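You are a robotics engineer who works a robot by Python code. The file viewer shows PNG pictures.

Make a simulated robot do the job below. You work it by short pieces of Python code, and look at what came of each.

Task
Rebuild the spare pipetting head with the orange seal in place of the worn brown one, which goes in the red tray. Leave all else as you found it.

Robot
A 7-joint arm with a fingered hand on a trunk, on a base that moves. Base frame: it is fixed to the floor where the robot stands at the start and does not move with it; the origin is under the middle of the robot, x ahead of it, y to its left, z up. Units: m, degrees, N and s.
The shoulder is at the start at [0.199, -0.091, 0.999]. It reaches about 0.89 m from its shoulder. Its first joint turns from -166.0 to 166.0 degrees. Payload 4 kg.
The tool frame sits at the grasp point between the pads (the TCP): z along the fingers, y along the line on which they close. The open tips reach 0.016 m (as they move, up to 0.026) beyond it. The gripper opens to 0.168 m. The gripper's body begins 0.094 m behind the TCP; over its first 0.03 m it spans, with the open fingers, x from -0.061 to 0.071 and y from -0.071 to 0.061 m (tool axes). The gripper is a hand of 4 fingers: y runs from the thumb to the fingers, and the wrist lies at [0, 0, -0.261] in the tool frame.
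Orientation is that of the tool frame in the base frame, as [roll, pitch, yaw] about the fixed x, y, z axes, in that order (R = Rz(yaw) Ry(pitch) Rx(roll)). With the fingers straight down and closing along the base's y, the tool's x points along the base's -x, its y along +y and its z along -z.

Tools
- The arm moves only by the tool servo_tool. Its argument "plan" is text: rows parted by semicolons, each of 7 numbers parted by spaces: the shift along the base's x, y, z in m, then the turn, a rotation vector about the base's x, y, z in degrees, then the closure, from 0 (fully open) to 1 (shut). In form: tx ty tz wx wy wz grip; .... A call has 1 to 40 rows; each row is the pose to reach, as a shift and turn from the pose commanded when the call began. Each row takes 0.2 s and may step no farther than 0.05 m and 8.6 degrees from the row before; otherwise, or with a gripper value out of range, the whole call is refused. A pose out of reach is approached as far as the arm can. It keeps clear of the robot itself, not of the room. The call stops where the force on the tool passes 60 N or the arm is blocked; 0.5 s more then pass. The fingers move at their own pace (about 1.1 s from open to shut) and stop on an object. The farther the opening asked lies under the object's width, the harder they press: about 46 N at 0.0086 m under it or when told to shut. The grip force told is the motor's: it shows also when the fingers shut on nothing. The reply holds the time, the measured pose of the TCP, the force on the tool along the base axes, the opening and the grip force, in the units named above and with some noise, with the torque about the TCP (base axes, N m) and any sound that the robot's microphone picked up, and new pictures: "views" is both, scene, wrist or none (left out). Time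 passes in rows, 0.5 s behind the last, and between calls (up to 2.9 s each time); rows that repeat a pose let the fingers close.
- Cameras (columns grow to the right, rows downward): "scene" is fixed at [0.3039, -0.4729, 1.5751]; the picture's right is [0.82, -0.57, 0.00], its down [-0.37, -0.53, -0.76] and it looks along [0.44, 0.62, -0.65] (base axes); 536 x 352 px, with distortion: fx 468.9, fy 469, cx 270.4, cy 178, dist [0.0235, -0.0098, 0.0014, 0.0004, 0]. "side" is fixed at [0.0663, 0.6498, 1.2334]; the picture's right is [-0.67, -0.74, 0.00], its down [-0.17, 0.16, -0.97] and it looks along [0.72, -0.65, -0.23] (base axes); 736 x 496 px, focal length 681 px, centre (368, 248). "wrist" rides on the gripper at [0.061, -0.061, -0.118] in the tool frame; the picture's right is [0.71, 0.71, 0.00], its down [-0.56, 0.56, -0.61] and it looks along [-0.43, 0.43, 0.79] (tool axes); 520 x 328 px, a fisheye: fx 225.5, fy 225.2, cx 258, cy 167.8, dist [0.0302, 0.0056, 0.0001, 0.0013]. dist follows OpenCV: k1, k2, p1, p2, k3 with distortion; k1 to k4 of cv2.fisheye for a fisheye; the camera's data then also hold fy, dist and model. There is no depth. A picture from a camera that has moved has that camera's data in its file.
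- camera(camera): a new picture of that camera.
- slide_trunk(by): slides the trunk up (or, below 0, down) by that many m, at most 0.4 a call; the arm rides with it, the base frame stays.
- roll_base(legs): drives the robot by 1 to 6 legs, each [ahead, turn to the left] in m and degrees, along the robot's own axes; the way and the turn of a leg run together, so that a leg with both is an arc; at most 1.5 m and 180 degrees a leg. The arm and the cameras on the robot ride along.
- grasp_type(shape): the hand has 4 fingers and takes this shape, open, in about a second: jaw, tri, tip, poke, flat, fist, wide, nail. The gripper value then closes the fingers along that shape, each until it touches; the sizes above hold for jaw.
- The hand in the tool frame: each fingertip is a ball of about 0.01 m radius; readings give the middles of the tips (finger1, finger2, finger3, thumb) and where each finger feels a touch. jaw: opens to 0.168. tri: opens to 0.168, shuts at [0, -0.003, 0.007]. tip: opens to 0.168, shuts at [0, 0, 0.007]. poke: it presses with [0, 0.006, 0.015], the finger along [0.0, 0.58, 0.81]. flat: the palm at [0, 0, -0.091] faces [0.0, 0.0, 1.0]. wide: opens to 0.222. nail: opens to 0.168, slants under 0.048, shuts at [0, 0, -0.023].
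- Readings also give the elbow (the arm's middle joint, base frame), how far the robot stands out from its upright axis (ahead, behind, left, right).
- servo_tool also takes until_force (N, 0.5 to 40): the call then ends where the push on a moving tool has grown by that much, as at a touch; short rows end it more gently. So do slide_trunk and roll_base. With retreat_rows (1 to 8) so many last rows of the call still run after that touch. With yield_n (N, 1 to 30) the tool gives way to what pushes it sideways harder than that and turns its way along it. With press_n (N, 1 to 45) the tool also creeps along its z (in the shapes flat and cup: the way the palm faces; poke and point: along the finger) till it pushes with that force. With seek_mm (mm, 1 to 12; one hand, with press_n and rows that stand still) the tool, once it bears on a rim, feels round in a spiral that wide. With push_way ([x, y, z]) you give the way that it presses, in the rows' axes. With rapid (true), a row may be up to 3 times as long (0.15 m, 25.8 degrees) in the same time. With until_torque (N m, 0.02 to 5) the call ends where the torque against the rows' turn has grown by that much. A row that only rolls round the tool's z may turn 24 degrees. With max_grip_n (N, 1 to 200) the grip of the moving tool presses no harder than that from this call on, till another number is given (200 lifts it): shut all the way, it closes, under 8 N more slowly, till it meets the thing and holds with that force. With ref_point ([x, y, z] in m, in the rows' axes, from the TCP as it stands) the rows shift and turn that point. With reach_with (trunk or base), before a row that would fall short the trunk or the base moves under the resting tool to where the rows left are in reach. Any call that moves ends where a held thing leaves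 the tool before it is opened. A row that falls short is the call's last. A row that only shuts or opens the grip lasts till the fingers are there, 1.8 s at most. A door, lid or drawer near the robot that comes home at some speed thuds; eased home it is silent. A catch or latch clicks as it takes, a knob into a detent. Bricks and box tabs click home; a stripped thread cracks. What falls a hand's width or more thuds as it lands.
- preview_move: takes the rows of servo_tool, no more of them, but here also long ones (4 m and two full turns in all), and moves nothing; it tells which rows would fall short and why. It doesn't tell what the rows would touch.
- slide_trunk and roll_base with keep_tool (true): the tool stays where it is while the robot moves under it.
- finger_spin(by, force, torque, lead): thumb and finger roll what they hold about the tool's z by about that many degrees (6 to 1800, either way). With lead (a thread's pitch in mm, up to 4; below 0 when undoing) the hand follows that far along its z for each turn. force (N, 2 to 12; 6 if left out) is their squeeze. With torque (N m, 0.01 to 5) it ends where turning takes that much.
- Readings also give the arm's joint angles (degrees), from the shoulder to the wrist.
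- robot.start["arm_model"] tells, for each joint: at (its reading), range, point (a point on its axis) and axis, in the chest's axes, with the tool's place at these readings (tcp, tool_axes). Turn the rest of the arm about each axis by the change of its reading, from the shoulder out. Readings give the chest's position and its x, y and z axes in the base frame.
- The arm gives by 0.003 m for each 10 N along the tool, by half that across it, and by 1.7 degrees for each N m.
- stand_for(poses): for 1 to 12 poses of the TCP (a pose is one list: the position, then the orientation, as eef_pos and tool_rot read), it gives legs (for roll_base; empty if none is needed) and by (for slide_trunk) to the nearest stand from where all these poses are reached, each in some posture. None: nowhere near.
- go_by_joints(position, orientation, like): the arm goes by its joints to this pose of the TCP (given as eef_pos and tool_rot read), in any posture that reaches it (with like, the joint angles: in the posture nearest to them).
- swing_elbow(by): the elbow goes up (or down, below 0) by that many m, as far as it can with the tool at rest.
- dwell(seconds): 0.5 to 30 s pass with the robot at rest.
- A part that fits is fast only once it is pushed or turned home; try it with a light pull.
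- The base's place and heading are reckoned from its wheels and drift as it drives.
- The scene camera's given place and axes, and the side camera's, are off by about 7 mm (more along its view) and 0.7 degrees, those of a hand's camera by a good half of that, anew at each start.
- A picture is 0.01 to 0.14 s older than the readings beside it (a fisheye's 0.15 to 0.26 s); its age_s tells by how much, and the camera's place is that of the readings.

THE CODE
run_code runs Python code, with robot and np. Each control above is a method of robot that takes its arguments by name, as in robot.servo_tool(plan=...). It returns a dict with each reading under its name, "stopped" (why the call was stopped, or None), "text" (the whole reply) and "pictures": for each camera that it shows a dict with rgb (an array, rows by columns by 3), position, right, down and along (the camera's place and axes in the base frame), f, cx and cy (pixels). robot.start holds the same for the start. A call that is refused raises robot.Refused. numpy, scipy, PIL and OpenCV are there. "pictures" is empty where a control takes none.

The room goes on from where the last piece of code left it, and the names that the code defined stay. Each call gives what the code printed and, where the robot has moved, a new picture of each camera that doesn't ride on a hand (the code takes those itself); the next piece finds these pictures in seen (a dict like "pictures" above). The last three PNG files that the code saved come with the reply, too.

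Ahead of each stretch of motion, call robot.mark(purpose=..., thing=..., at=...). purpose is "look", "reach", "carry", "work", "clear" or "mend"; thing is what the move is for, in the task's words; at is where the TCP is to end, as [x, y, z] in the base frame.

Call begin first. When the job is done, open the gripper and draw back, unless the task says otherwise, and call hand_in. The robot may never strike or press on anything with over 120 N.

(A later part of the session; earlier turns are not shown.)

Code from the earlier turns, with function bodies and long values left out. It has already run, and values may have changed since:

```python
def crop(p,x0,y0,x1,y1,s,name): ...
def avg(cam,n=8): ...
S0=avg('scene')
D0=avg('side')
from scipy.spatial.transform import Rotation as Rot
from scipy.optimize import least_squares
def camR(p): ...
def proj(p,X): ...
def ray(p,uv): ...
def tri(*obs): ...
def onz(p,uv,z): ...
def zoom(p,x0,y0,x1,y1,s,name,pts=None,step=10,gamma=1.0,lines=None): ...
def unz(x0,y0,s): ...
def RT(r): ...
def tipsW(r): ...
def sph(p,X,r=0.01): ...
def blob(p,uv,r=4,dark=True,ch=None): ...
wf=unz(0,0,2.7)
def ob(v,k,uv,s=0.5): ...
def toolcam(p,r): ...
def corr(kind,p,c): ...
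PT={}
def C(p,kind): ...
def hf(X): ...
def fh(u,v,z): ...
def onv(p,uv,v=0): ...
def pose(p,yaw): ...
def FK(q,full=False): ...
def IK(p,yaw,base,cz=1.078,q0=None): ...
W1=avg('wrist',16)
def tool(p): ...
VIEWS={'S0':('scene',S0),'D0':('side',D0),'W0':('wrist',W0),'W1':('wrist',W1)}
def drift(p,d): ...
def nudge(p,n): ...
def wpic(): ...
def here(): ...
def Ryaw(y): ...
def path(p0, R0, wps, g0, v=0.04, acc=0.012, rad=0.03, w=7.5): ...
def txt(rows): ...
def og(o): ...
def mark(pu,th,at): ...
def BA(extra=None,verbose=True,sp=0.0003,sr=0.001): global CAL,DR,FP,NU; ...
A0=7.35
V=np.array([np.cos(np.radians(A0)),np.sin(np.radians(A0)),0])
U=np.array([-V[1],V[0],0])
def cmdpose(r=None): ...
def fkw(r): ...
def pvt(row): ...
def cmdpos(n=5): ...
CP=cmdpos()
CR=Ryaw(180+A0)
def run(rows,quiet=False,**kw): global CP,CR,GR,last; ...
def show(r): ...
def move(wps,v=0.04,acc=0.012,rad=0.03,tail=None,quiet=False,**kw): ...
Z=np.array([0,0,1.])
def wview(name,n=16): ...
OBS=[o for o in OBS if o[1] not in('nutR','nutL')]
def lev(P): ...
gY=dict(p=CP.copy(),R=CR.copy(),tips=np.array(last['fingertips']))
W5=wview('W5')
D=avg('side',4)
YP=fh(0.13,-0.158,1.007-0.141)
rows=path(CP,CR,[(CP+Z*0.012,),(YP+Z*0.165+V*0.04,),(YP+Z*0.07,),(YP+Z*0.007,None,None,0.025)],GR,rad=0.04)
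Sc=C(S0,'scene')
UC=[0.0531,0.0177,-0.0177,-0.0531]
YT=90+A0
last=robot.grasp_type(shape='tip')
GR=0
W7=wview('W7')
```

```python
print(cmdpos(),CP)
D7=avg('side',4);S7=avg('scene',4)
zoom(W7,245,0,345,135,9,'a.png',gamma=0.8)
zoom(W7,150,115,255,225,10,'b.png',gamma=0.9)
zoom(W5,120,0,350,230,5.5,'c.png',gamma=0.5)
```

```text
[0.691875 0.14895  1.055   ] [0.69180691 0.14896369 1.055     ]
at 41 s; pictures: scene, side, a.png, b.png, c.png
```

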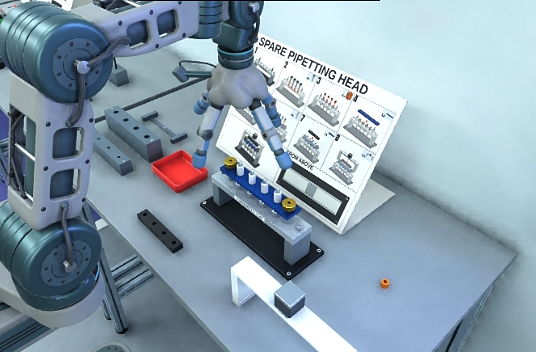

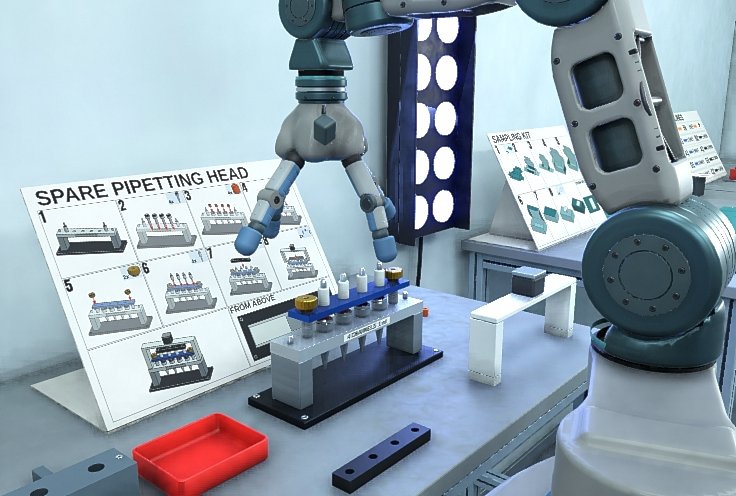

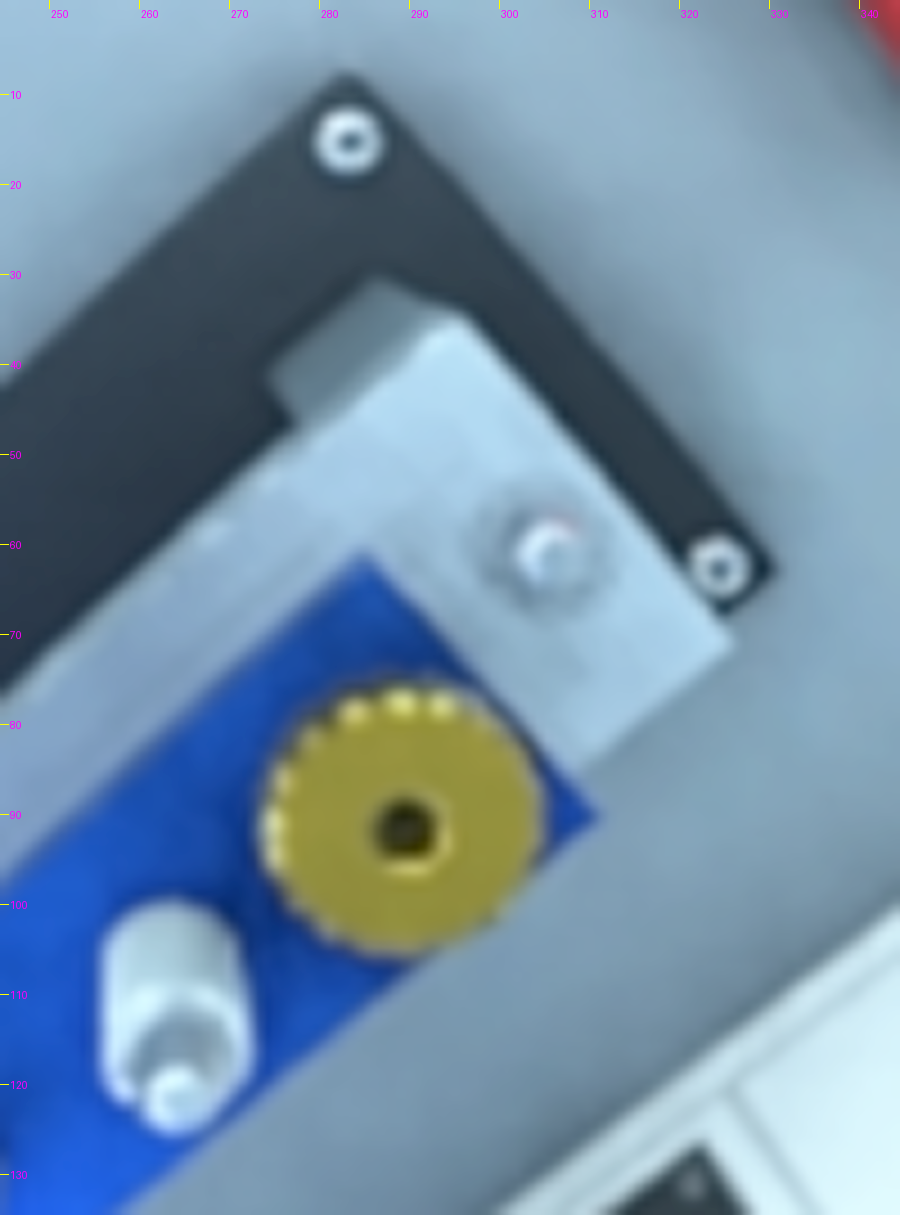

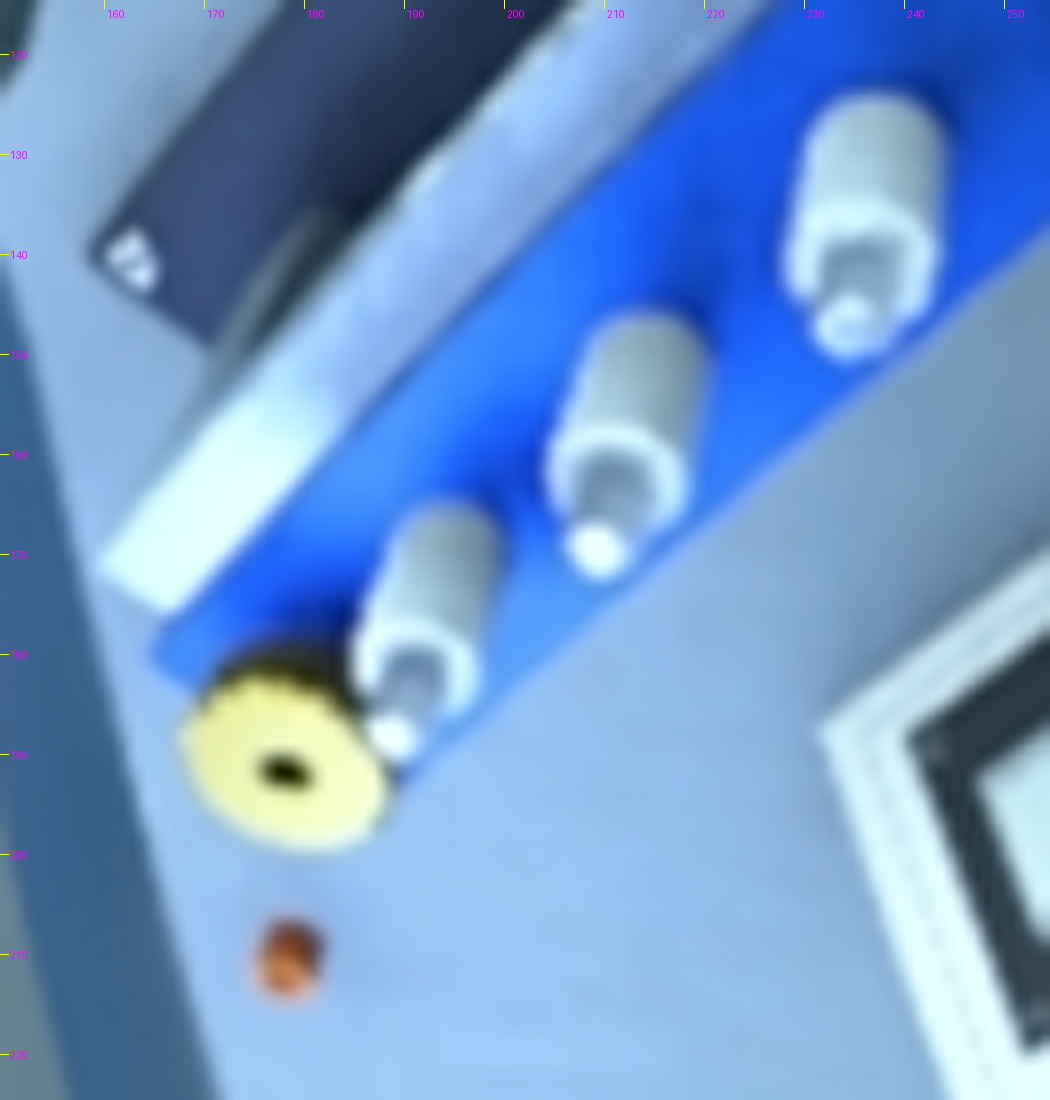

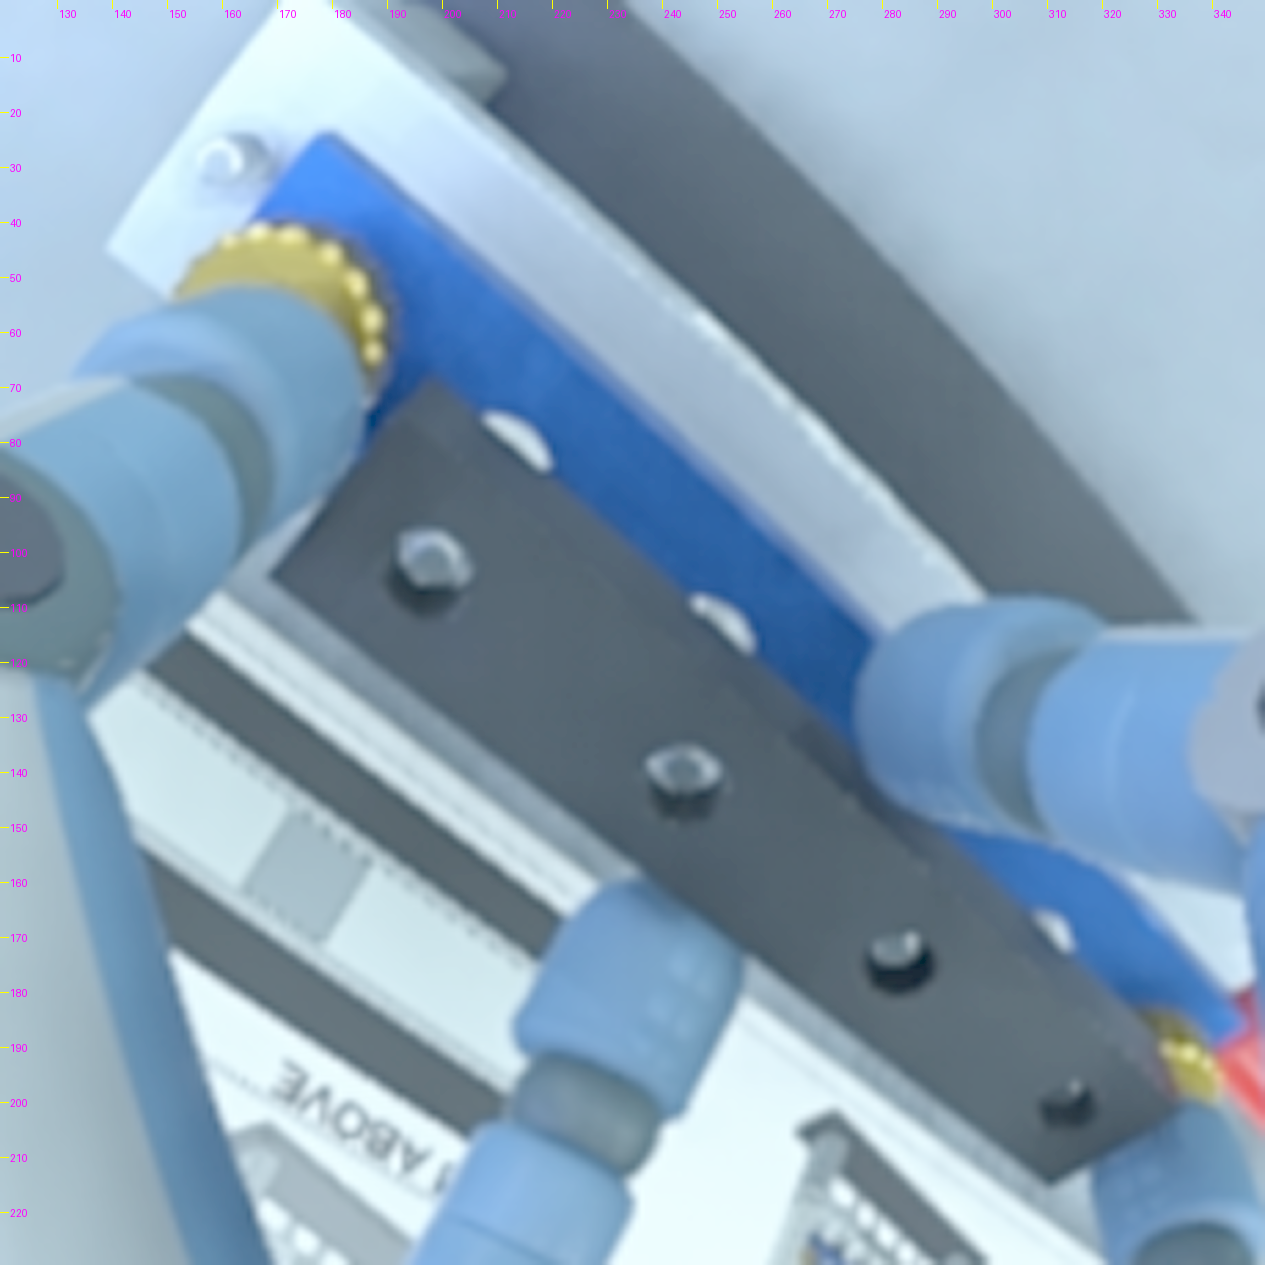

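```python
za=unz(245,0,9);zb=unz(150,115,10);zc=unz(120,0,5.5)
for k,uv,s in[('screwFL',(349,141),.3),('screwBL',(719,567),.3),('deckFLtop',(458,320),.7),('plFL',(364,552),.7),('nutL',(407,832),.4),('plBL',(602,818),.7)]: ob('W7',k,za(*uv),s)
ob('D0','plBL',unz(270,200,8)(145,888),.7)
for k,uv,s in[('screwFR',(133,261),.4),('deckFRtop',(97,564),.7),('plFR',(148,657),.7),('nutR',(286,773),.4),('sealtop',(287,970),.7),('postBR',(818,735),.7)]: ob('W7',k,zb(*uv),s)
ob('W7','pnut',blob(W7,wf(1310,351),5),.4)
for i,w in enumerate([(1066,1105),(899,961),(684,781),(431,571)]): ob('W5','yh%d'%i,zc(*w),.5)
for k,uv,s in[('yBR',(268,577),.7),('yBL',(1052,1187),.7),('plFR',(328,134),.8),('deckBRtop',(104,247),.8)]: ob('W5',k,zc(*uv),s)
import inspect
_lev=lev
def lev2(P):
    o=list(_lev(P))+[(P['plBL'][2]-P['plFL'][2])/0.0003]
    return np.array(o)
BA(lev2,sp=0.0007,verbose=('s','yh','nut','pl','rest'))
print({k:np.round(v[:3]*1000,1) for k,v in NU.items()})
for w,ks in[('W3',['motFL','motFR','motBL','motBR']),('W5',['yh0','yh1','yh2','yh3'])]:
    p0,R0=tool(nudge(VIEWS[w][1],NU[w]));print(w,R0.T@(np.mean([PT[k] for k in ks],0)-p0))
for k in PT:
    if k[0] in 'yn' or k[:2]=='pl':print(k,hf(PT[k]))
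p0,R0=tool(nudge(W7,NU['W7']));print(hf(p0),Rot.from_matrix(R0).as_euler('xyz',degrees=True))
```

```text
cost 229.5 449 [('S0', 'yBR', array([ 0.2, -1.6])), ('D0', 'motFR', array([-1.1,  0.1])), ('W0', 'sealtop', array([-1.2, -0.1])), ('W4', 'plFL', array([ 0.3, -1.8])), ('W7', 'sealtop', array([-0.5,  1.4])), ('W7', 'pnut', array([-26.9,  38.4])), ('D0', 'W0', 'dot2', array([1.9, 0.3])), ('W0', 'W0', 'dot3', array([-0.7, -1.7])), ('D0', 'W1', 'dot1', array([-1.1,  0.2])), ('D0', 'W1', 'dot3', array([-2.1,  0.7])), ('D0', 'W1', 'dot2', array([-1.8, -1.4])), ('W2', 'W2', 'dot3', array([ 0.7, -1.1])), ('D0', 'W2', 'dot1', array([ 1.8, -0.2]))]
scene [ 6.5 -1.5 18. ] [-0.1  -0.87  0.05] sd [2.5 2.4 3. ] [0.15 0.16 0.13]
side [ 2.9 -4.2  8.1] [ 0.45 -0.38 -0.09] sd [1.7 1.7 2.3] [0.11 0.13 0.11]
wrist [-4.2  0.   8.8] [ 0.19 -0.19  0.1 ] sd [0.5 0.7 0.8] [0.11 0.14 0.13]
FP [ 0.07466349 -0.04976187  0.00974434  0.01086117] {'W2': array([ 0.07131231, -0.04814165]), 'W4': array([ 0.07459515, -0.05066697])} DR [ 0.0053629  -0.00467871  0.00216094]
screwFL [0.6416 0.2204 0.8631] [0.6 0.6 0.6]
screwFR [ 0.6748 -0.0374  0.8631] [0.9 0.9 0.7]
sealtop [ 0.8076 -0.1555  0.8644] [1.2 1.3 1. ]
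s0 [0.5442 0.45   0.8868] [1.  1.  1.1]
s1 [0.5379 0.499  0.8868] [1.1 1.2 1.1]
s2 [0.5316 0.548  0.8869] [1.2 1.3 1.1]
s3 [0.5253 0.5973 0.8868] [1.3 1.5 1.1]
sscrew0 [0.5472 0.4284 0.8869] [1.1 1.2 1.7]
screwBL [0.7238 0.2311 0.8631] [0.8 0.7 0.7]
restscrew [0.7025 0.5446 0.856 ] [2.2 2.9 2.9]
yh0 [0.6928 0.1493 1.0045] [0.6 0.6 0.3]
yh1 [0.6971 0.1141 1.0045] [0.6 0.6 0.4]
yh2 [0.7018 0.0791 1.0045] [0.6 0.6 0.4]
yh3 [0.706  0.0439 1.0046] [0.7 0.7 0.4]
nutR [0.71   0.0145 0.9849] [0.7 0.8 0.6]
nutL [0.6892 0.1785 0.9849] [0.7 0.6 0.6]
plFR [ 0.694  -0.0003  0.9686] [0.8 0.8 0.7]
plBR [0.7297 0.0034 0.9686] [1.  1.  0.7]
plFL [0.6691 0.1896 0.9686] [0.8 0.7 0.7]
plBL [0.7051 0.1944 0.9686] [0.9 0.8 0.7]
{'W0': array([ 0. , -0. , -0.5]), 'W1': array([-0.2,  0.3,  0. ]), 'W2': array([ 0.2,  0.2, -0.8]), 'W3': array([0.3, 0.2, 0.2]), 'W4': array([-0.6, -1.3,  0.3]), 'W5': array([0.4, 0.1, 0.3]), 'W6': array([ 0.,  0., -0.]), 'W7': array([-0.2, -0.2,  0.2])}
W3 [-0.00112231  0.00013604 -0.01055674]
W5 [-0.00107433  0.00167067  0.00296772]
nutR [-0.0826  0.0008  0.9849]
nutL [0.0827 0.0012 0.9849]
yh0 [0.0533 0.0011 1.0045]
yh1 [0.0178 0.0008 1.0045]
yh2 [-0.0175  0.001   1.0045]
yh3 [-0.0529  0.0006  1.0046]
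plFR [-0.0952 -0.0169  0.9686]
plBR [-0.0961  0.019   0.9686]
plFL [ 0.0963 -0.0174  0.9686]
yBR [-0.0652  0.0129  1.0045]
yBL [0.0665 0.0126 1.0045]
plBL [0.0964 0.019  0.9686]
[ 0.0525 -0.0005  1.0536] [-179.87414284   -0.30946666   98.00537668]
at 41 s; pictures: none, as the robot has not moved
```

```python
OBS=[o for o in OBS if not(o[0]=='W7' and o[1]=='pnut')]
BA(lev2,sp=0.0007,verbose=False)
H=np.mean([PT[k] for k in('yh0','yh1','yh2','yh3','nutL','nutR')],0);H[2]=0;print(H,[hf(PT[k]) for k in('yh0','yh1','yh2','yh3','nutL','nutR','s0','s1','s2','s3')])
CR=Rot.from_euler('z',0.5,degrees=True).as_matrix()@CR
YPn=YT+15;OFF=0.0005*U+0.0005*V+0.001*Z
tgt=fh(UC[0],0,0.992)+OFF
mark('reach','first piston',tgt)
move([(tgt+Z*0.03,YPn,og(0.04)),(tgt,None,og(0.03),0.015)],v=0.025,tail=[og(0.004)],max_grip_n=12)
W8=wview('W8');zoom(W8,130,20,400,260,5,'a.png',step=20);D=avg('side',4);zoom(D,240,200,435,350,7,'b.png',gamma=0.7)
```

```text
cost 66.4 447 [('S0', 'yBR', array([ 0.3, -1.6])), ('D0', 'motFR', array([-1.1,  0. ])), ('W0', 'sealtop', array([-1.2, -0. ])), ('W4', 'plFL', array([ 0.5, -1.7])), ('W7', 'sealtop', array([-0.6,  1.3])), ('D0', 'W0', 'dot2', array([1.4, 0.3])), ('W0', 'W0', 'dot3', array([-0.3, -1.3])), ('D0', 'W1', 'dot1', array([-1.2,  0.2])), ('D0', 'W1', 'dot3', array([-1.9,  0.7])), ('D0', 'W1', 'dot2', array([-2.2, -1.3])), ('D0', 'W2', 'dot1', array([ 1.6, -0.1]))]
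scene [ 6.7 -0.8 18. ] [-0.14 -0.86  0.04] sd [2.5 2.4 3. ] [0.15 0.16 0.13]
side [ 2.4 -3.5  8.4] [ 0.41 -0.44 -0.15] sd [1.7 1.7 2.3] [0.11 0.13 0.11]
wrist [-4.4 -0.3  8.5] [ 0.25 -0.21  0.11] sd [0.5 0.7 0.8] [0.11 0.15 0.13]
FP [ 0.0748612  -0.04956314  0.00997744  0.01086424] {'W2': array([ 0.07162363, -0.04801666]), 'W4': array([ 0.07469402, -0.05050965])} DR [ 0.00538716 -0.00462615  0.00100397]
[0.69935277 0.09642471 0.        ] [array([0.0531, 0.0002, 1.0045]), array([ 0.0176, -0.0001,  1.0045]), array([-0.0177,  0.0001,  1.0045]), array([-0.0531, -0.0003,  1.0046]), array([0.0829, 0.0001, 0.9849]), array([-0.0828, -0.    ,  0.9849]), array([ 0.3705, -0.1087,  0.887 ]), array([ 0.4199, -0.1086,  0.887 ]), array([ 0.4694, -0.1086,  0.887 ]), array([ 0.5191, -0.1084,  0.887 ])]
CMD [0.693  0.1496 0.993 ] uvz [0.0536 0.0005 0.993 ] cam [0.6926 0.1493 0.9933] | clock: 44.5 | eef_pos: [0.693, 0.1491, 0.9924] | tool_rot: [179.8, 0.2, 112.0] | contact_force: [0.8, 0.5, -0.4] | ft_torque: [0.01, 0.04, 0.03] | opening: 0.0119 | grasp_force: 11.7 | fingertips: [[0.1151, 0.0004, -0.0044], [-0.0001, 0.0151, 0.0056], [-0.1138, -0.0004, -0.0033], [0.0003, -0.0119, 0.0056]] | touch: [-, [0.0001, 0.0079, 0.0065], -, [0.0004, -0.0067, 0.0065]] | joint angles: [71.1, -78.6, 16.0, 95.0, 0.6, 68.8, -9.0] | joints allow a turn about the tool's z of: [180.0, -160.0] | chest position: [0.1856, 0.2046, 1.0812]
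at 45 s; pictures: scene, side, a.png, b.png
```

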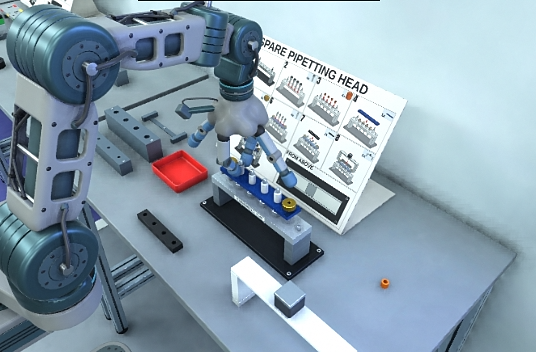

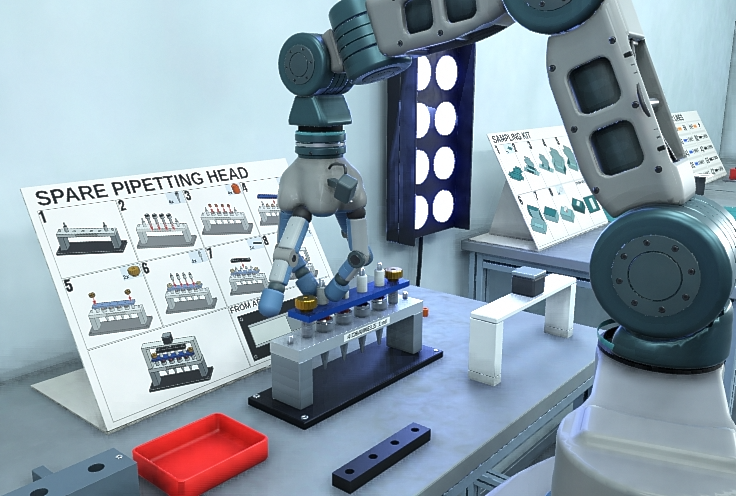

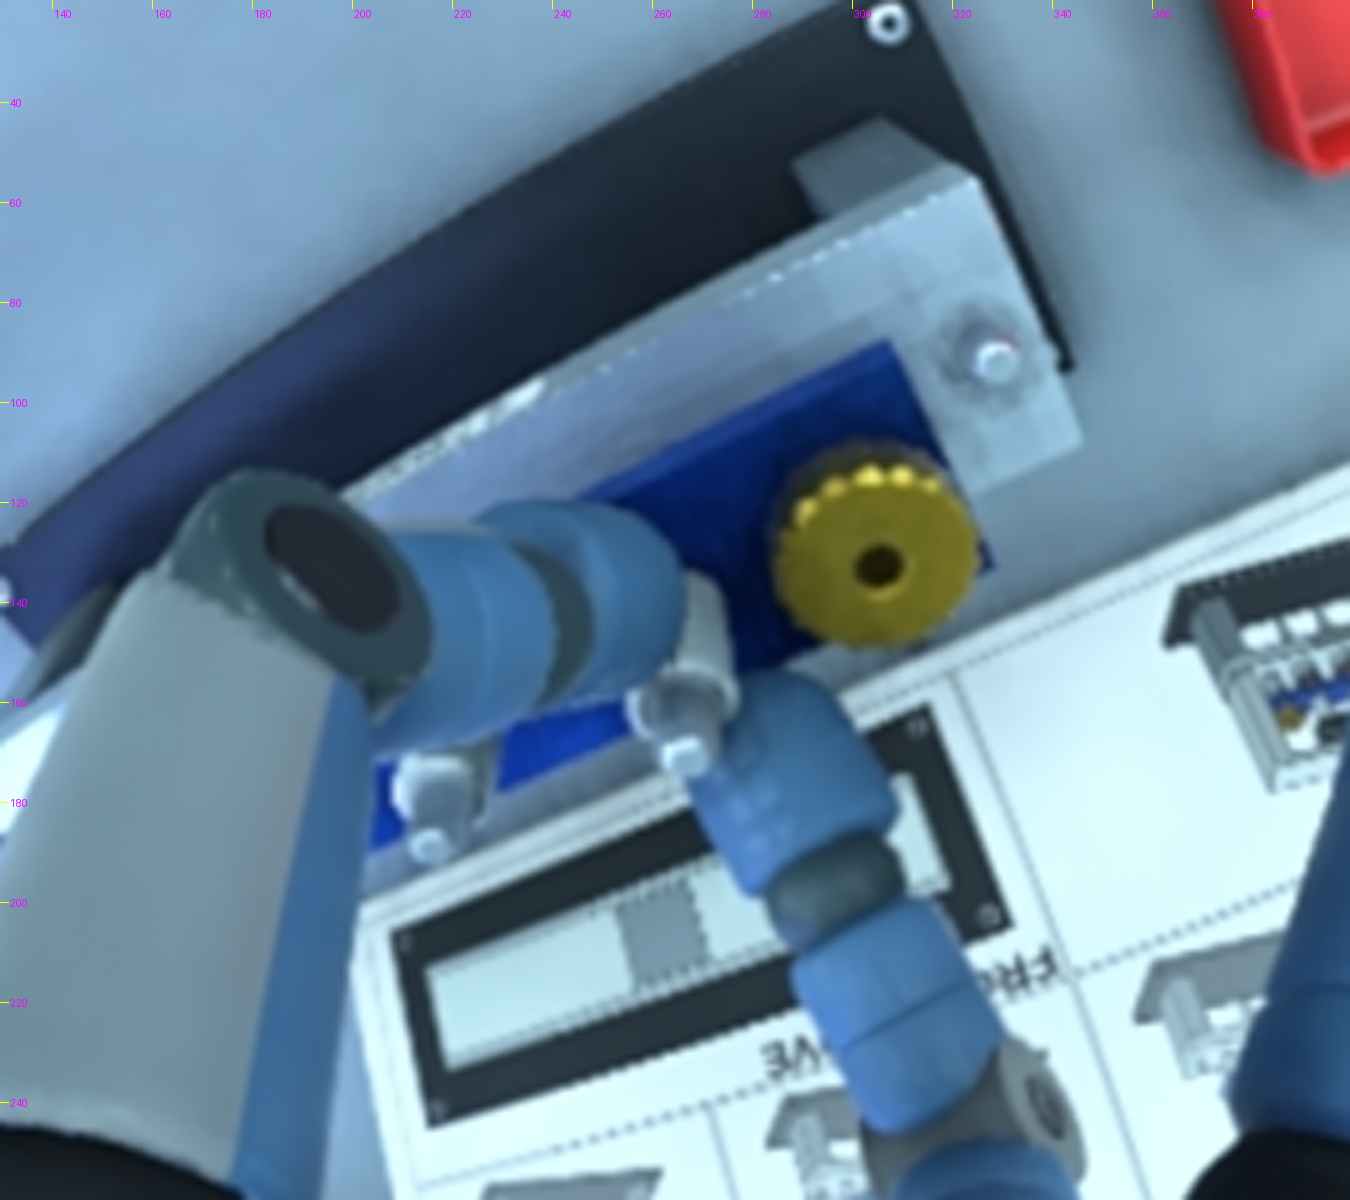

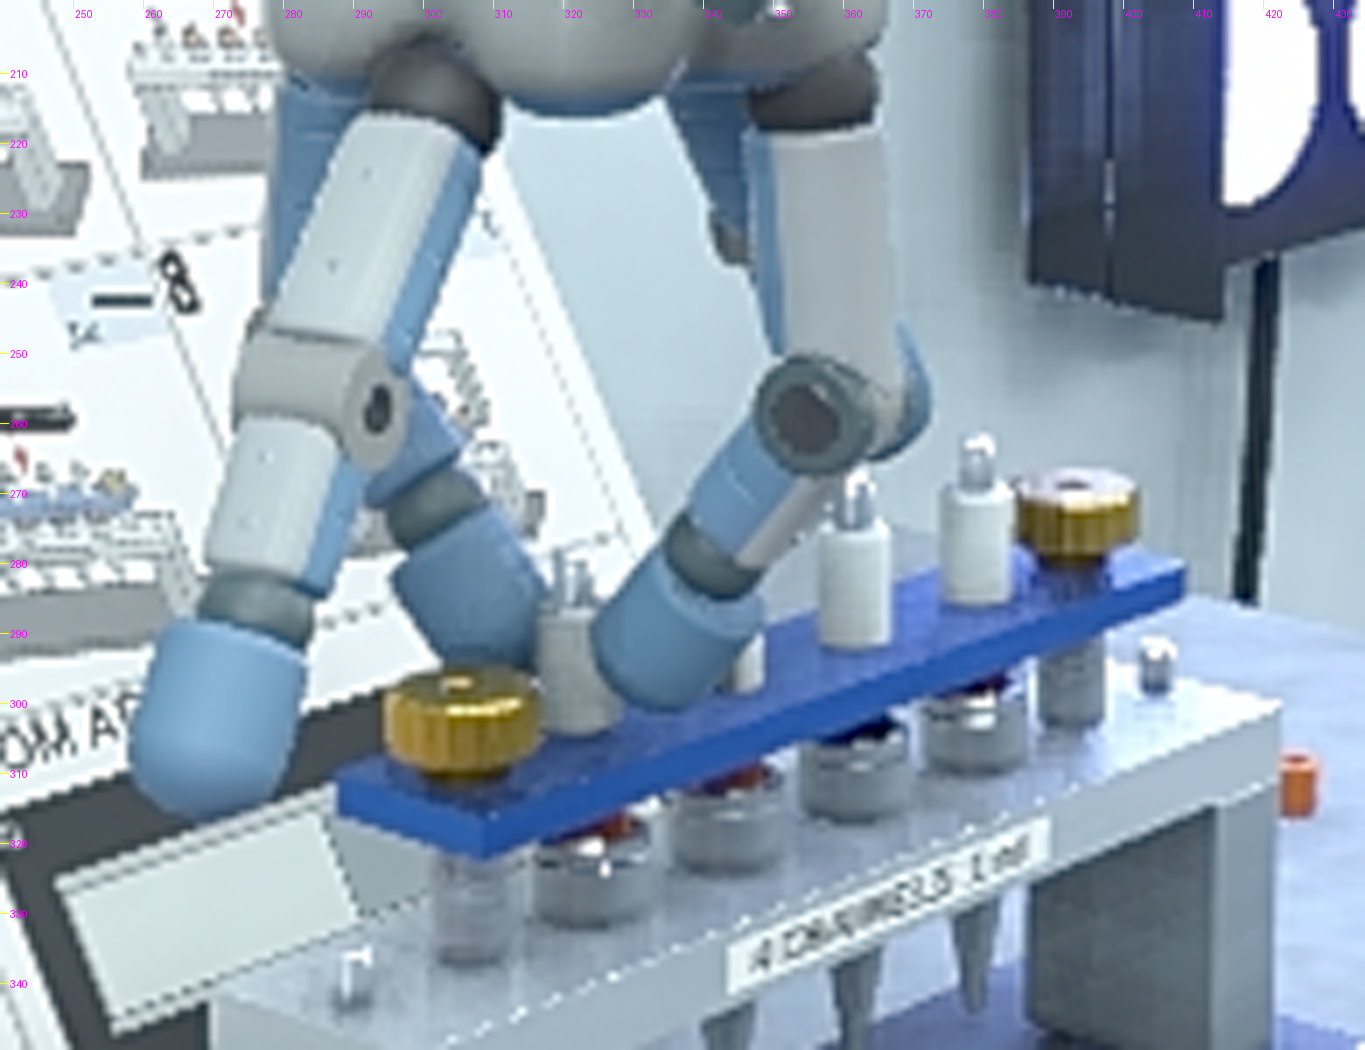

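```python
gP={0:dict(p=CP.copy(),W=W8,tips=np.array(last['fingertips']))}
mark('carry','first piston',PT['s0']+Z*0.024)
move([(CP+Z*0.055,)],v=0.005,until_force=8)
W9=wview('W9');D9=avg('side',4);S9=avg('scene',4)
zoom(W9,220,70,320,190,10,'a.png');zoom(D9,290,215,370,320,11,'b.png',gamma=0.9);zoom(S9,210,115,280,185,14,'c.png',gamma=0.8)
```

```text
CMD [0.693  0.1497 1.048 ] uvz [0.0536 0.0006 1.048 ] cam [0.6937 0.1497 1.0478] | clock: 47.3 | eef_pos: [0.6923, 0.1519, 1.0487] | tool_rot: [179.8, 0.2, 112.0] | contact_force: [1.0, -0.2, -0.1] | ft_torque: [-0.01, -0.02, -0.04] | opening: 0.0119 | grasp_force: 11.9 | fingertips: [[0.0985, 0.0003, 0.005], [-0.0001, 0.0151, 0.0056], [-0.0992, 0.0002, 0.0049], [0.0003, -0.0119, 0.0056]] | touch: [-, [0.0002, 0.0078, 0.0067], -, [0.0006, -0.0061, 0.0054]] | joint angles: [67.8, -75.2, 12.2, 89.1, 1.0, 78.5, -9.6] | joints allow a turn about the tool's z of: [180.0, -160.0] | chest position: [0.1856, 0.2046, 1.0812]
at 47 s; pictures: scene, side, a.png, b.png, c.png
```

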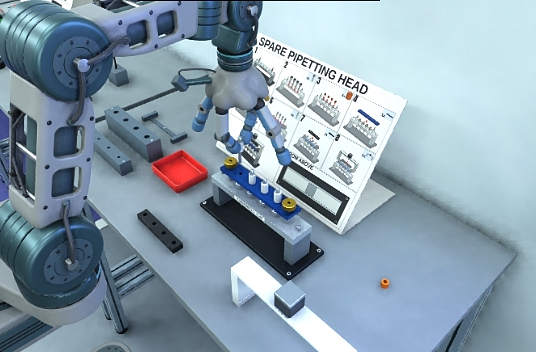

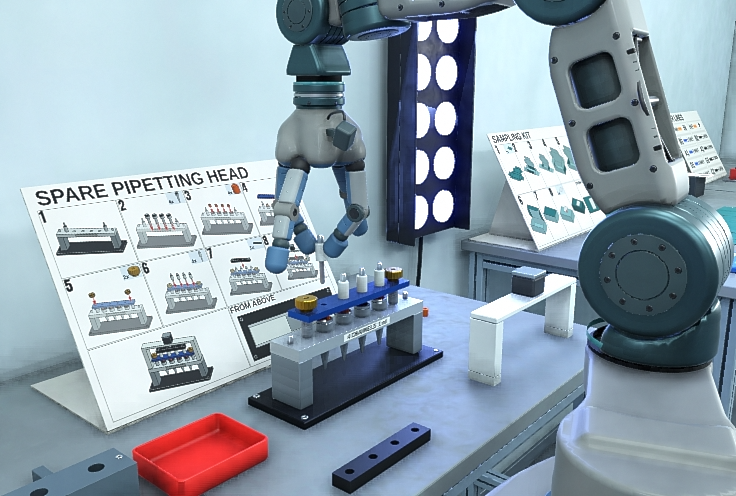

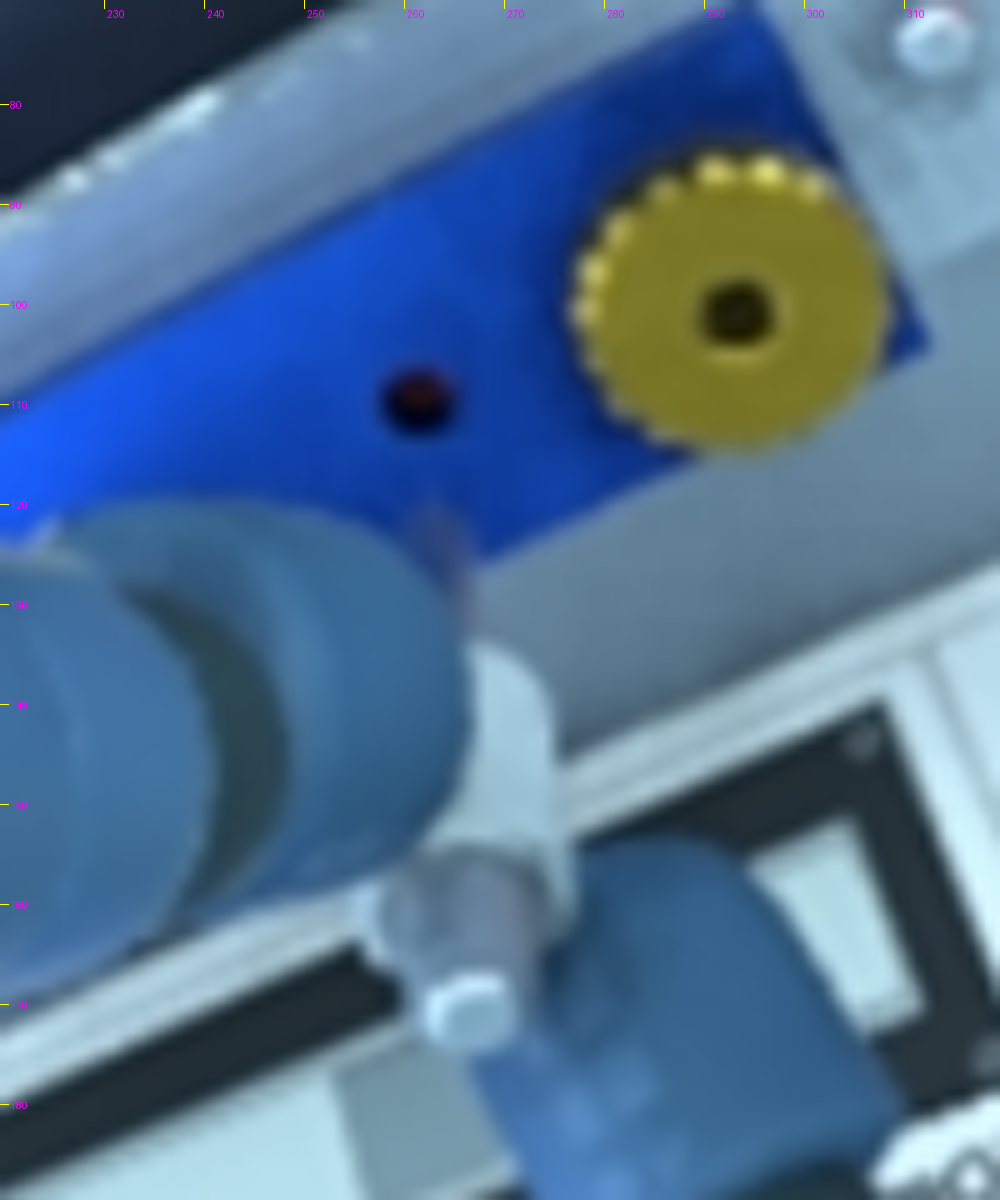

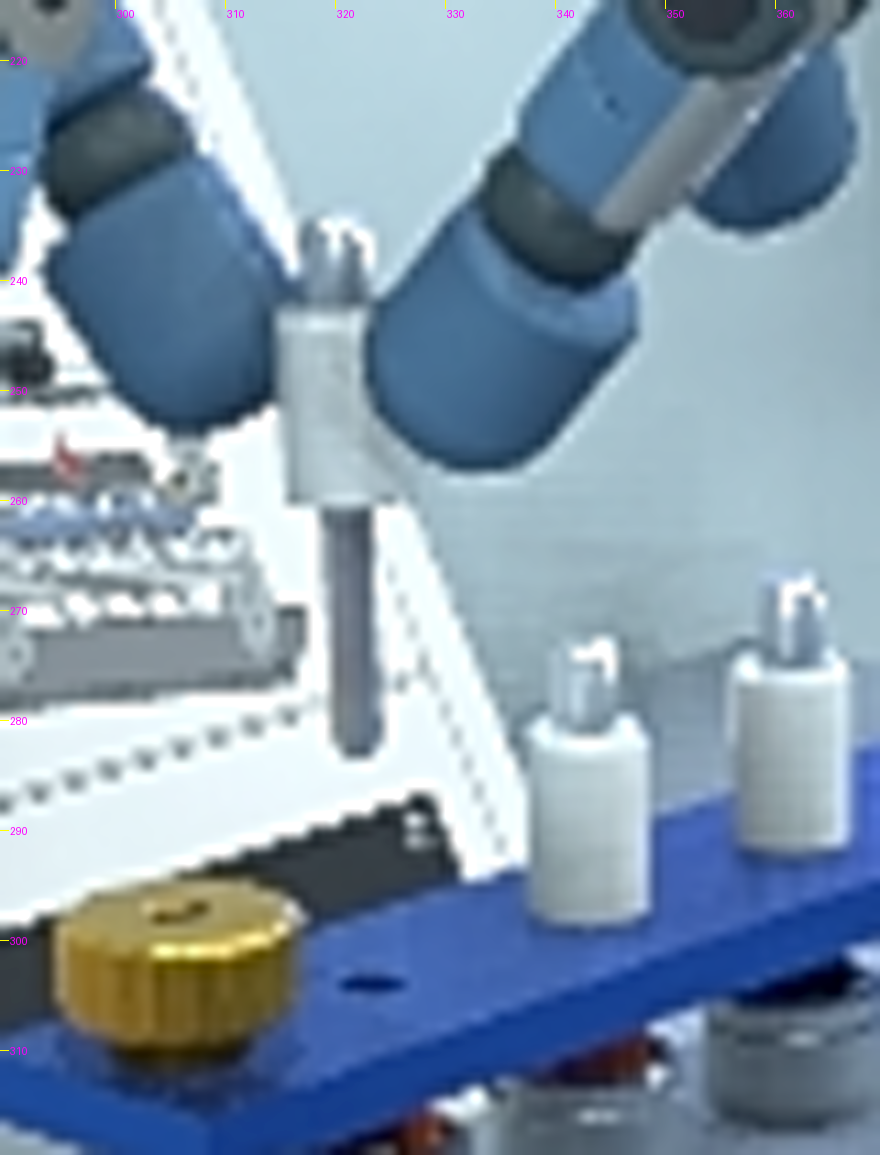

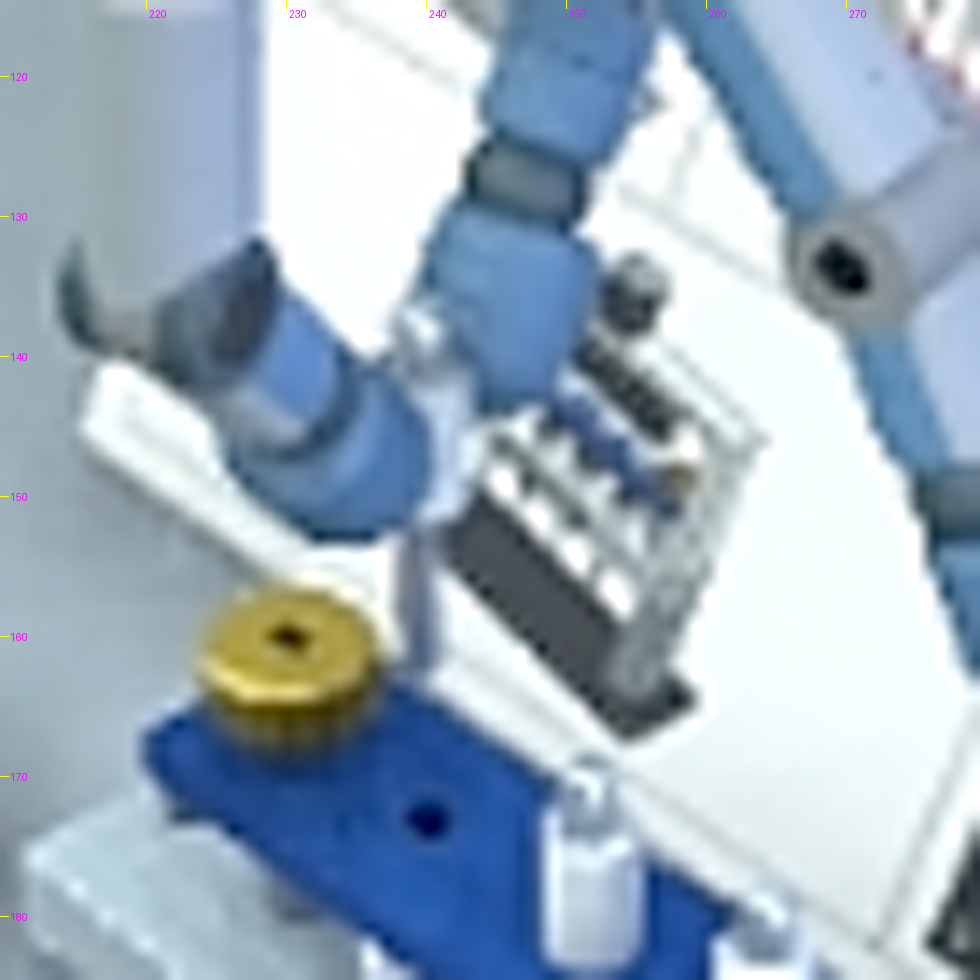

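```python
def locate(p,obs,sp=0.001,sr=0.0015,verbose=True):
    # refine a wrist view's pose from known points: obs = [(X, uv, sigma)]
    def f(n):
        q=C(nudge(p,n),'wrist');e=[(proj(q,X)[0]-uv)/s for X,uv,s in obs]
        return np.concatenate(e+[n/[sp,sp,sp,sr,sr,sr]])
    n=least_squares(f,np.zeros(6),x_scale=0.001).x;q=nudge(p,n)
    if verbose: print('nudge mm',np.round(n[:3]*1000,1),'deg',np.round(np.degrees(n[3:]),2),'res',[np.round(proj(C(q,'wrist'),X)[0]-uv,1) for X,uv,s in obs])
    return C(q,'wrist'),tool(q)
Sc=C(S0,'scene');Dc=C(D0,'side')
za=unz(220,70,10);zb=unz(290,215,11);zc=unz(210,115,14)
print('hole',hf(tri((Dc,zb(371,984)),(Sc,zc(427,819)))[0]))
Wc,(p0,R0)=locate(W9,[(PT['nutL'],za(737,316),.4),(fh(UC[0],0,0.9686),za(419,402),.4),(PT['plBL'],za(936,349),.7),(PT['screwFL'],blob(W9,proj(C(W9,'wrist'),PT['screwFL'])[0],6,False),.4)])
print('TCP',hf(p0),'cmd',hf(CP))
top,e=tri((Wc,za(470,1012)),(Dc,zb(335,222)),(Sc,zc(420,318)));print('top',hf(top),e,R0.T@(top-p0))
tip,e=tri((Wc,za(438,525)),(Dc,zb(358,752)),(Sc,zc(420,672)));print('tip',hf(tip),e,R0.T@(tip-p0))
print('axis',np.degrees((hf(top)-hf(tip))[:2]/(top[2]-tip[2])),top[2]-tip[2])
```

```text
hole [0.0538 0.0002 0.9693]
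nudge mm [-1.3 -0.2 -1. ] deg [ 0.01 -0.   -0.02] res [array([0.1, 0.1]), array([-0.2, -0.3]), array([-0.5, -0.5]), array([0.2, 0.2])]
TCP [ 0.0544 -0.0007  1.0472] cmd [0.0536 0.0006 1.048 ]
top [0.0542 0.0026 1.055 ] [array([0.5, 0.8]), array([0.4, 0.4]), array([-0.1, -0.1])] [-0.00103059  0.00311887 -0.00786204]
tip [0.0545 0.0004 0.9958] [array([0.2, 0.5]), array([0.3, 0.3]), array([-0.1, -0.1])] [0.00002956 0.00087062 0.05140884]
axis [-0.28995514  2.12633766] 0.05928066698614043
at 47 s; pictures: none, as the robot has not moved
```

```python
def upright(Rn,ax):
    d=Rn@ax;d/=np.linalg.norm(d);v=np.cross(d,[0,0,-1.]);return Rot.from_rotvec(v/np.linalg.norm(v)*np.arcsin(np.linalg.norm(v))).as_matrix()@Rn
tipT=R0.T@(tip-p0);axT=R0.T@(tip-top);axT/=np.linalg.norm(axT)
YPn=YT+20
Rt=upright(Ryaw(YPn),axT)
hov=PT['s0']+Z*0.007-Rt@tipT
mark('carry','first piston',hov-Z*0.037)
move([(fh(0.2,-0.05,1.052),),(hov+Z*0.03,Rt),(hov,None,None,0.02)],rad=0.06)
W10=wview('W10')
Wc=C(W10,'wrist');p0,R0=tool(W10)
zoom(W10,170,40,400,200,6,'a.png',pts=proj(Wc,[PT['s0'],PT['s1'],PT['s2'],PT['sscrew0'],PT['b0'],PT['b1'],PT['bscrew0'],p0+R0@tipT]))
zoom(W10,240,90,290,140,20,'b.png',pts=proj(Wc,[PT['s0'],p0+R0@tipT]),step=5)
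```

```text
CMD [0.5413 0.4494 0.9453] uvz [ 0.3703 -0.1116  0.9453] cam [0.5411 0.4493 0.9459] | clock: 50.5 | eef_pos: [0.5417, 0.45, 0.9455] | tool_rot: [177.7, 0.9, 117.2] | contact_force: [1.0, -0.1, 0.0] | ft_torque: [-0.01, -0.02, -0.03] | opening: 0.0118 | grasp_force: 12.4 | fingertips: [[0.0985, 0.0003, 0.005], [-0.0001, 0.0151, 0.0056], [-0.0992, 0.0002, 0.0049], [0.0003, -0.0119, 0.0056]] | touch: [-, [-0.0005, 0.0086, 0.0056], -, [-0.0008, -0.005, 0.0057]] | joint angles: [47.8, -107.8, 18.6, 101.5, 4.2, 58.6, 35.2] | joints allow a turn about the tool's z of: [140.0, -200.0] | chest position: [0.1859, 0.2054, 1.0822]
at 51 s; pictures: scene, side, a.png, b.png
```

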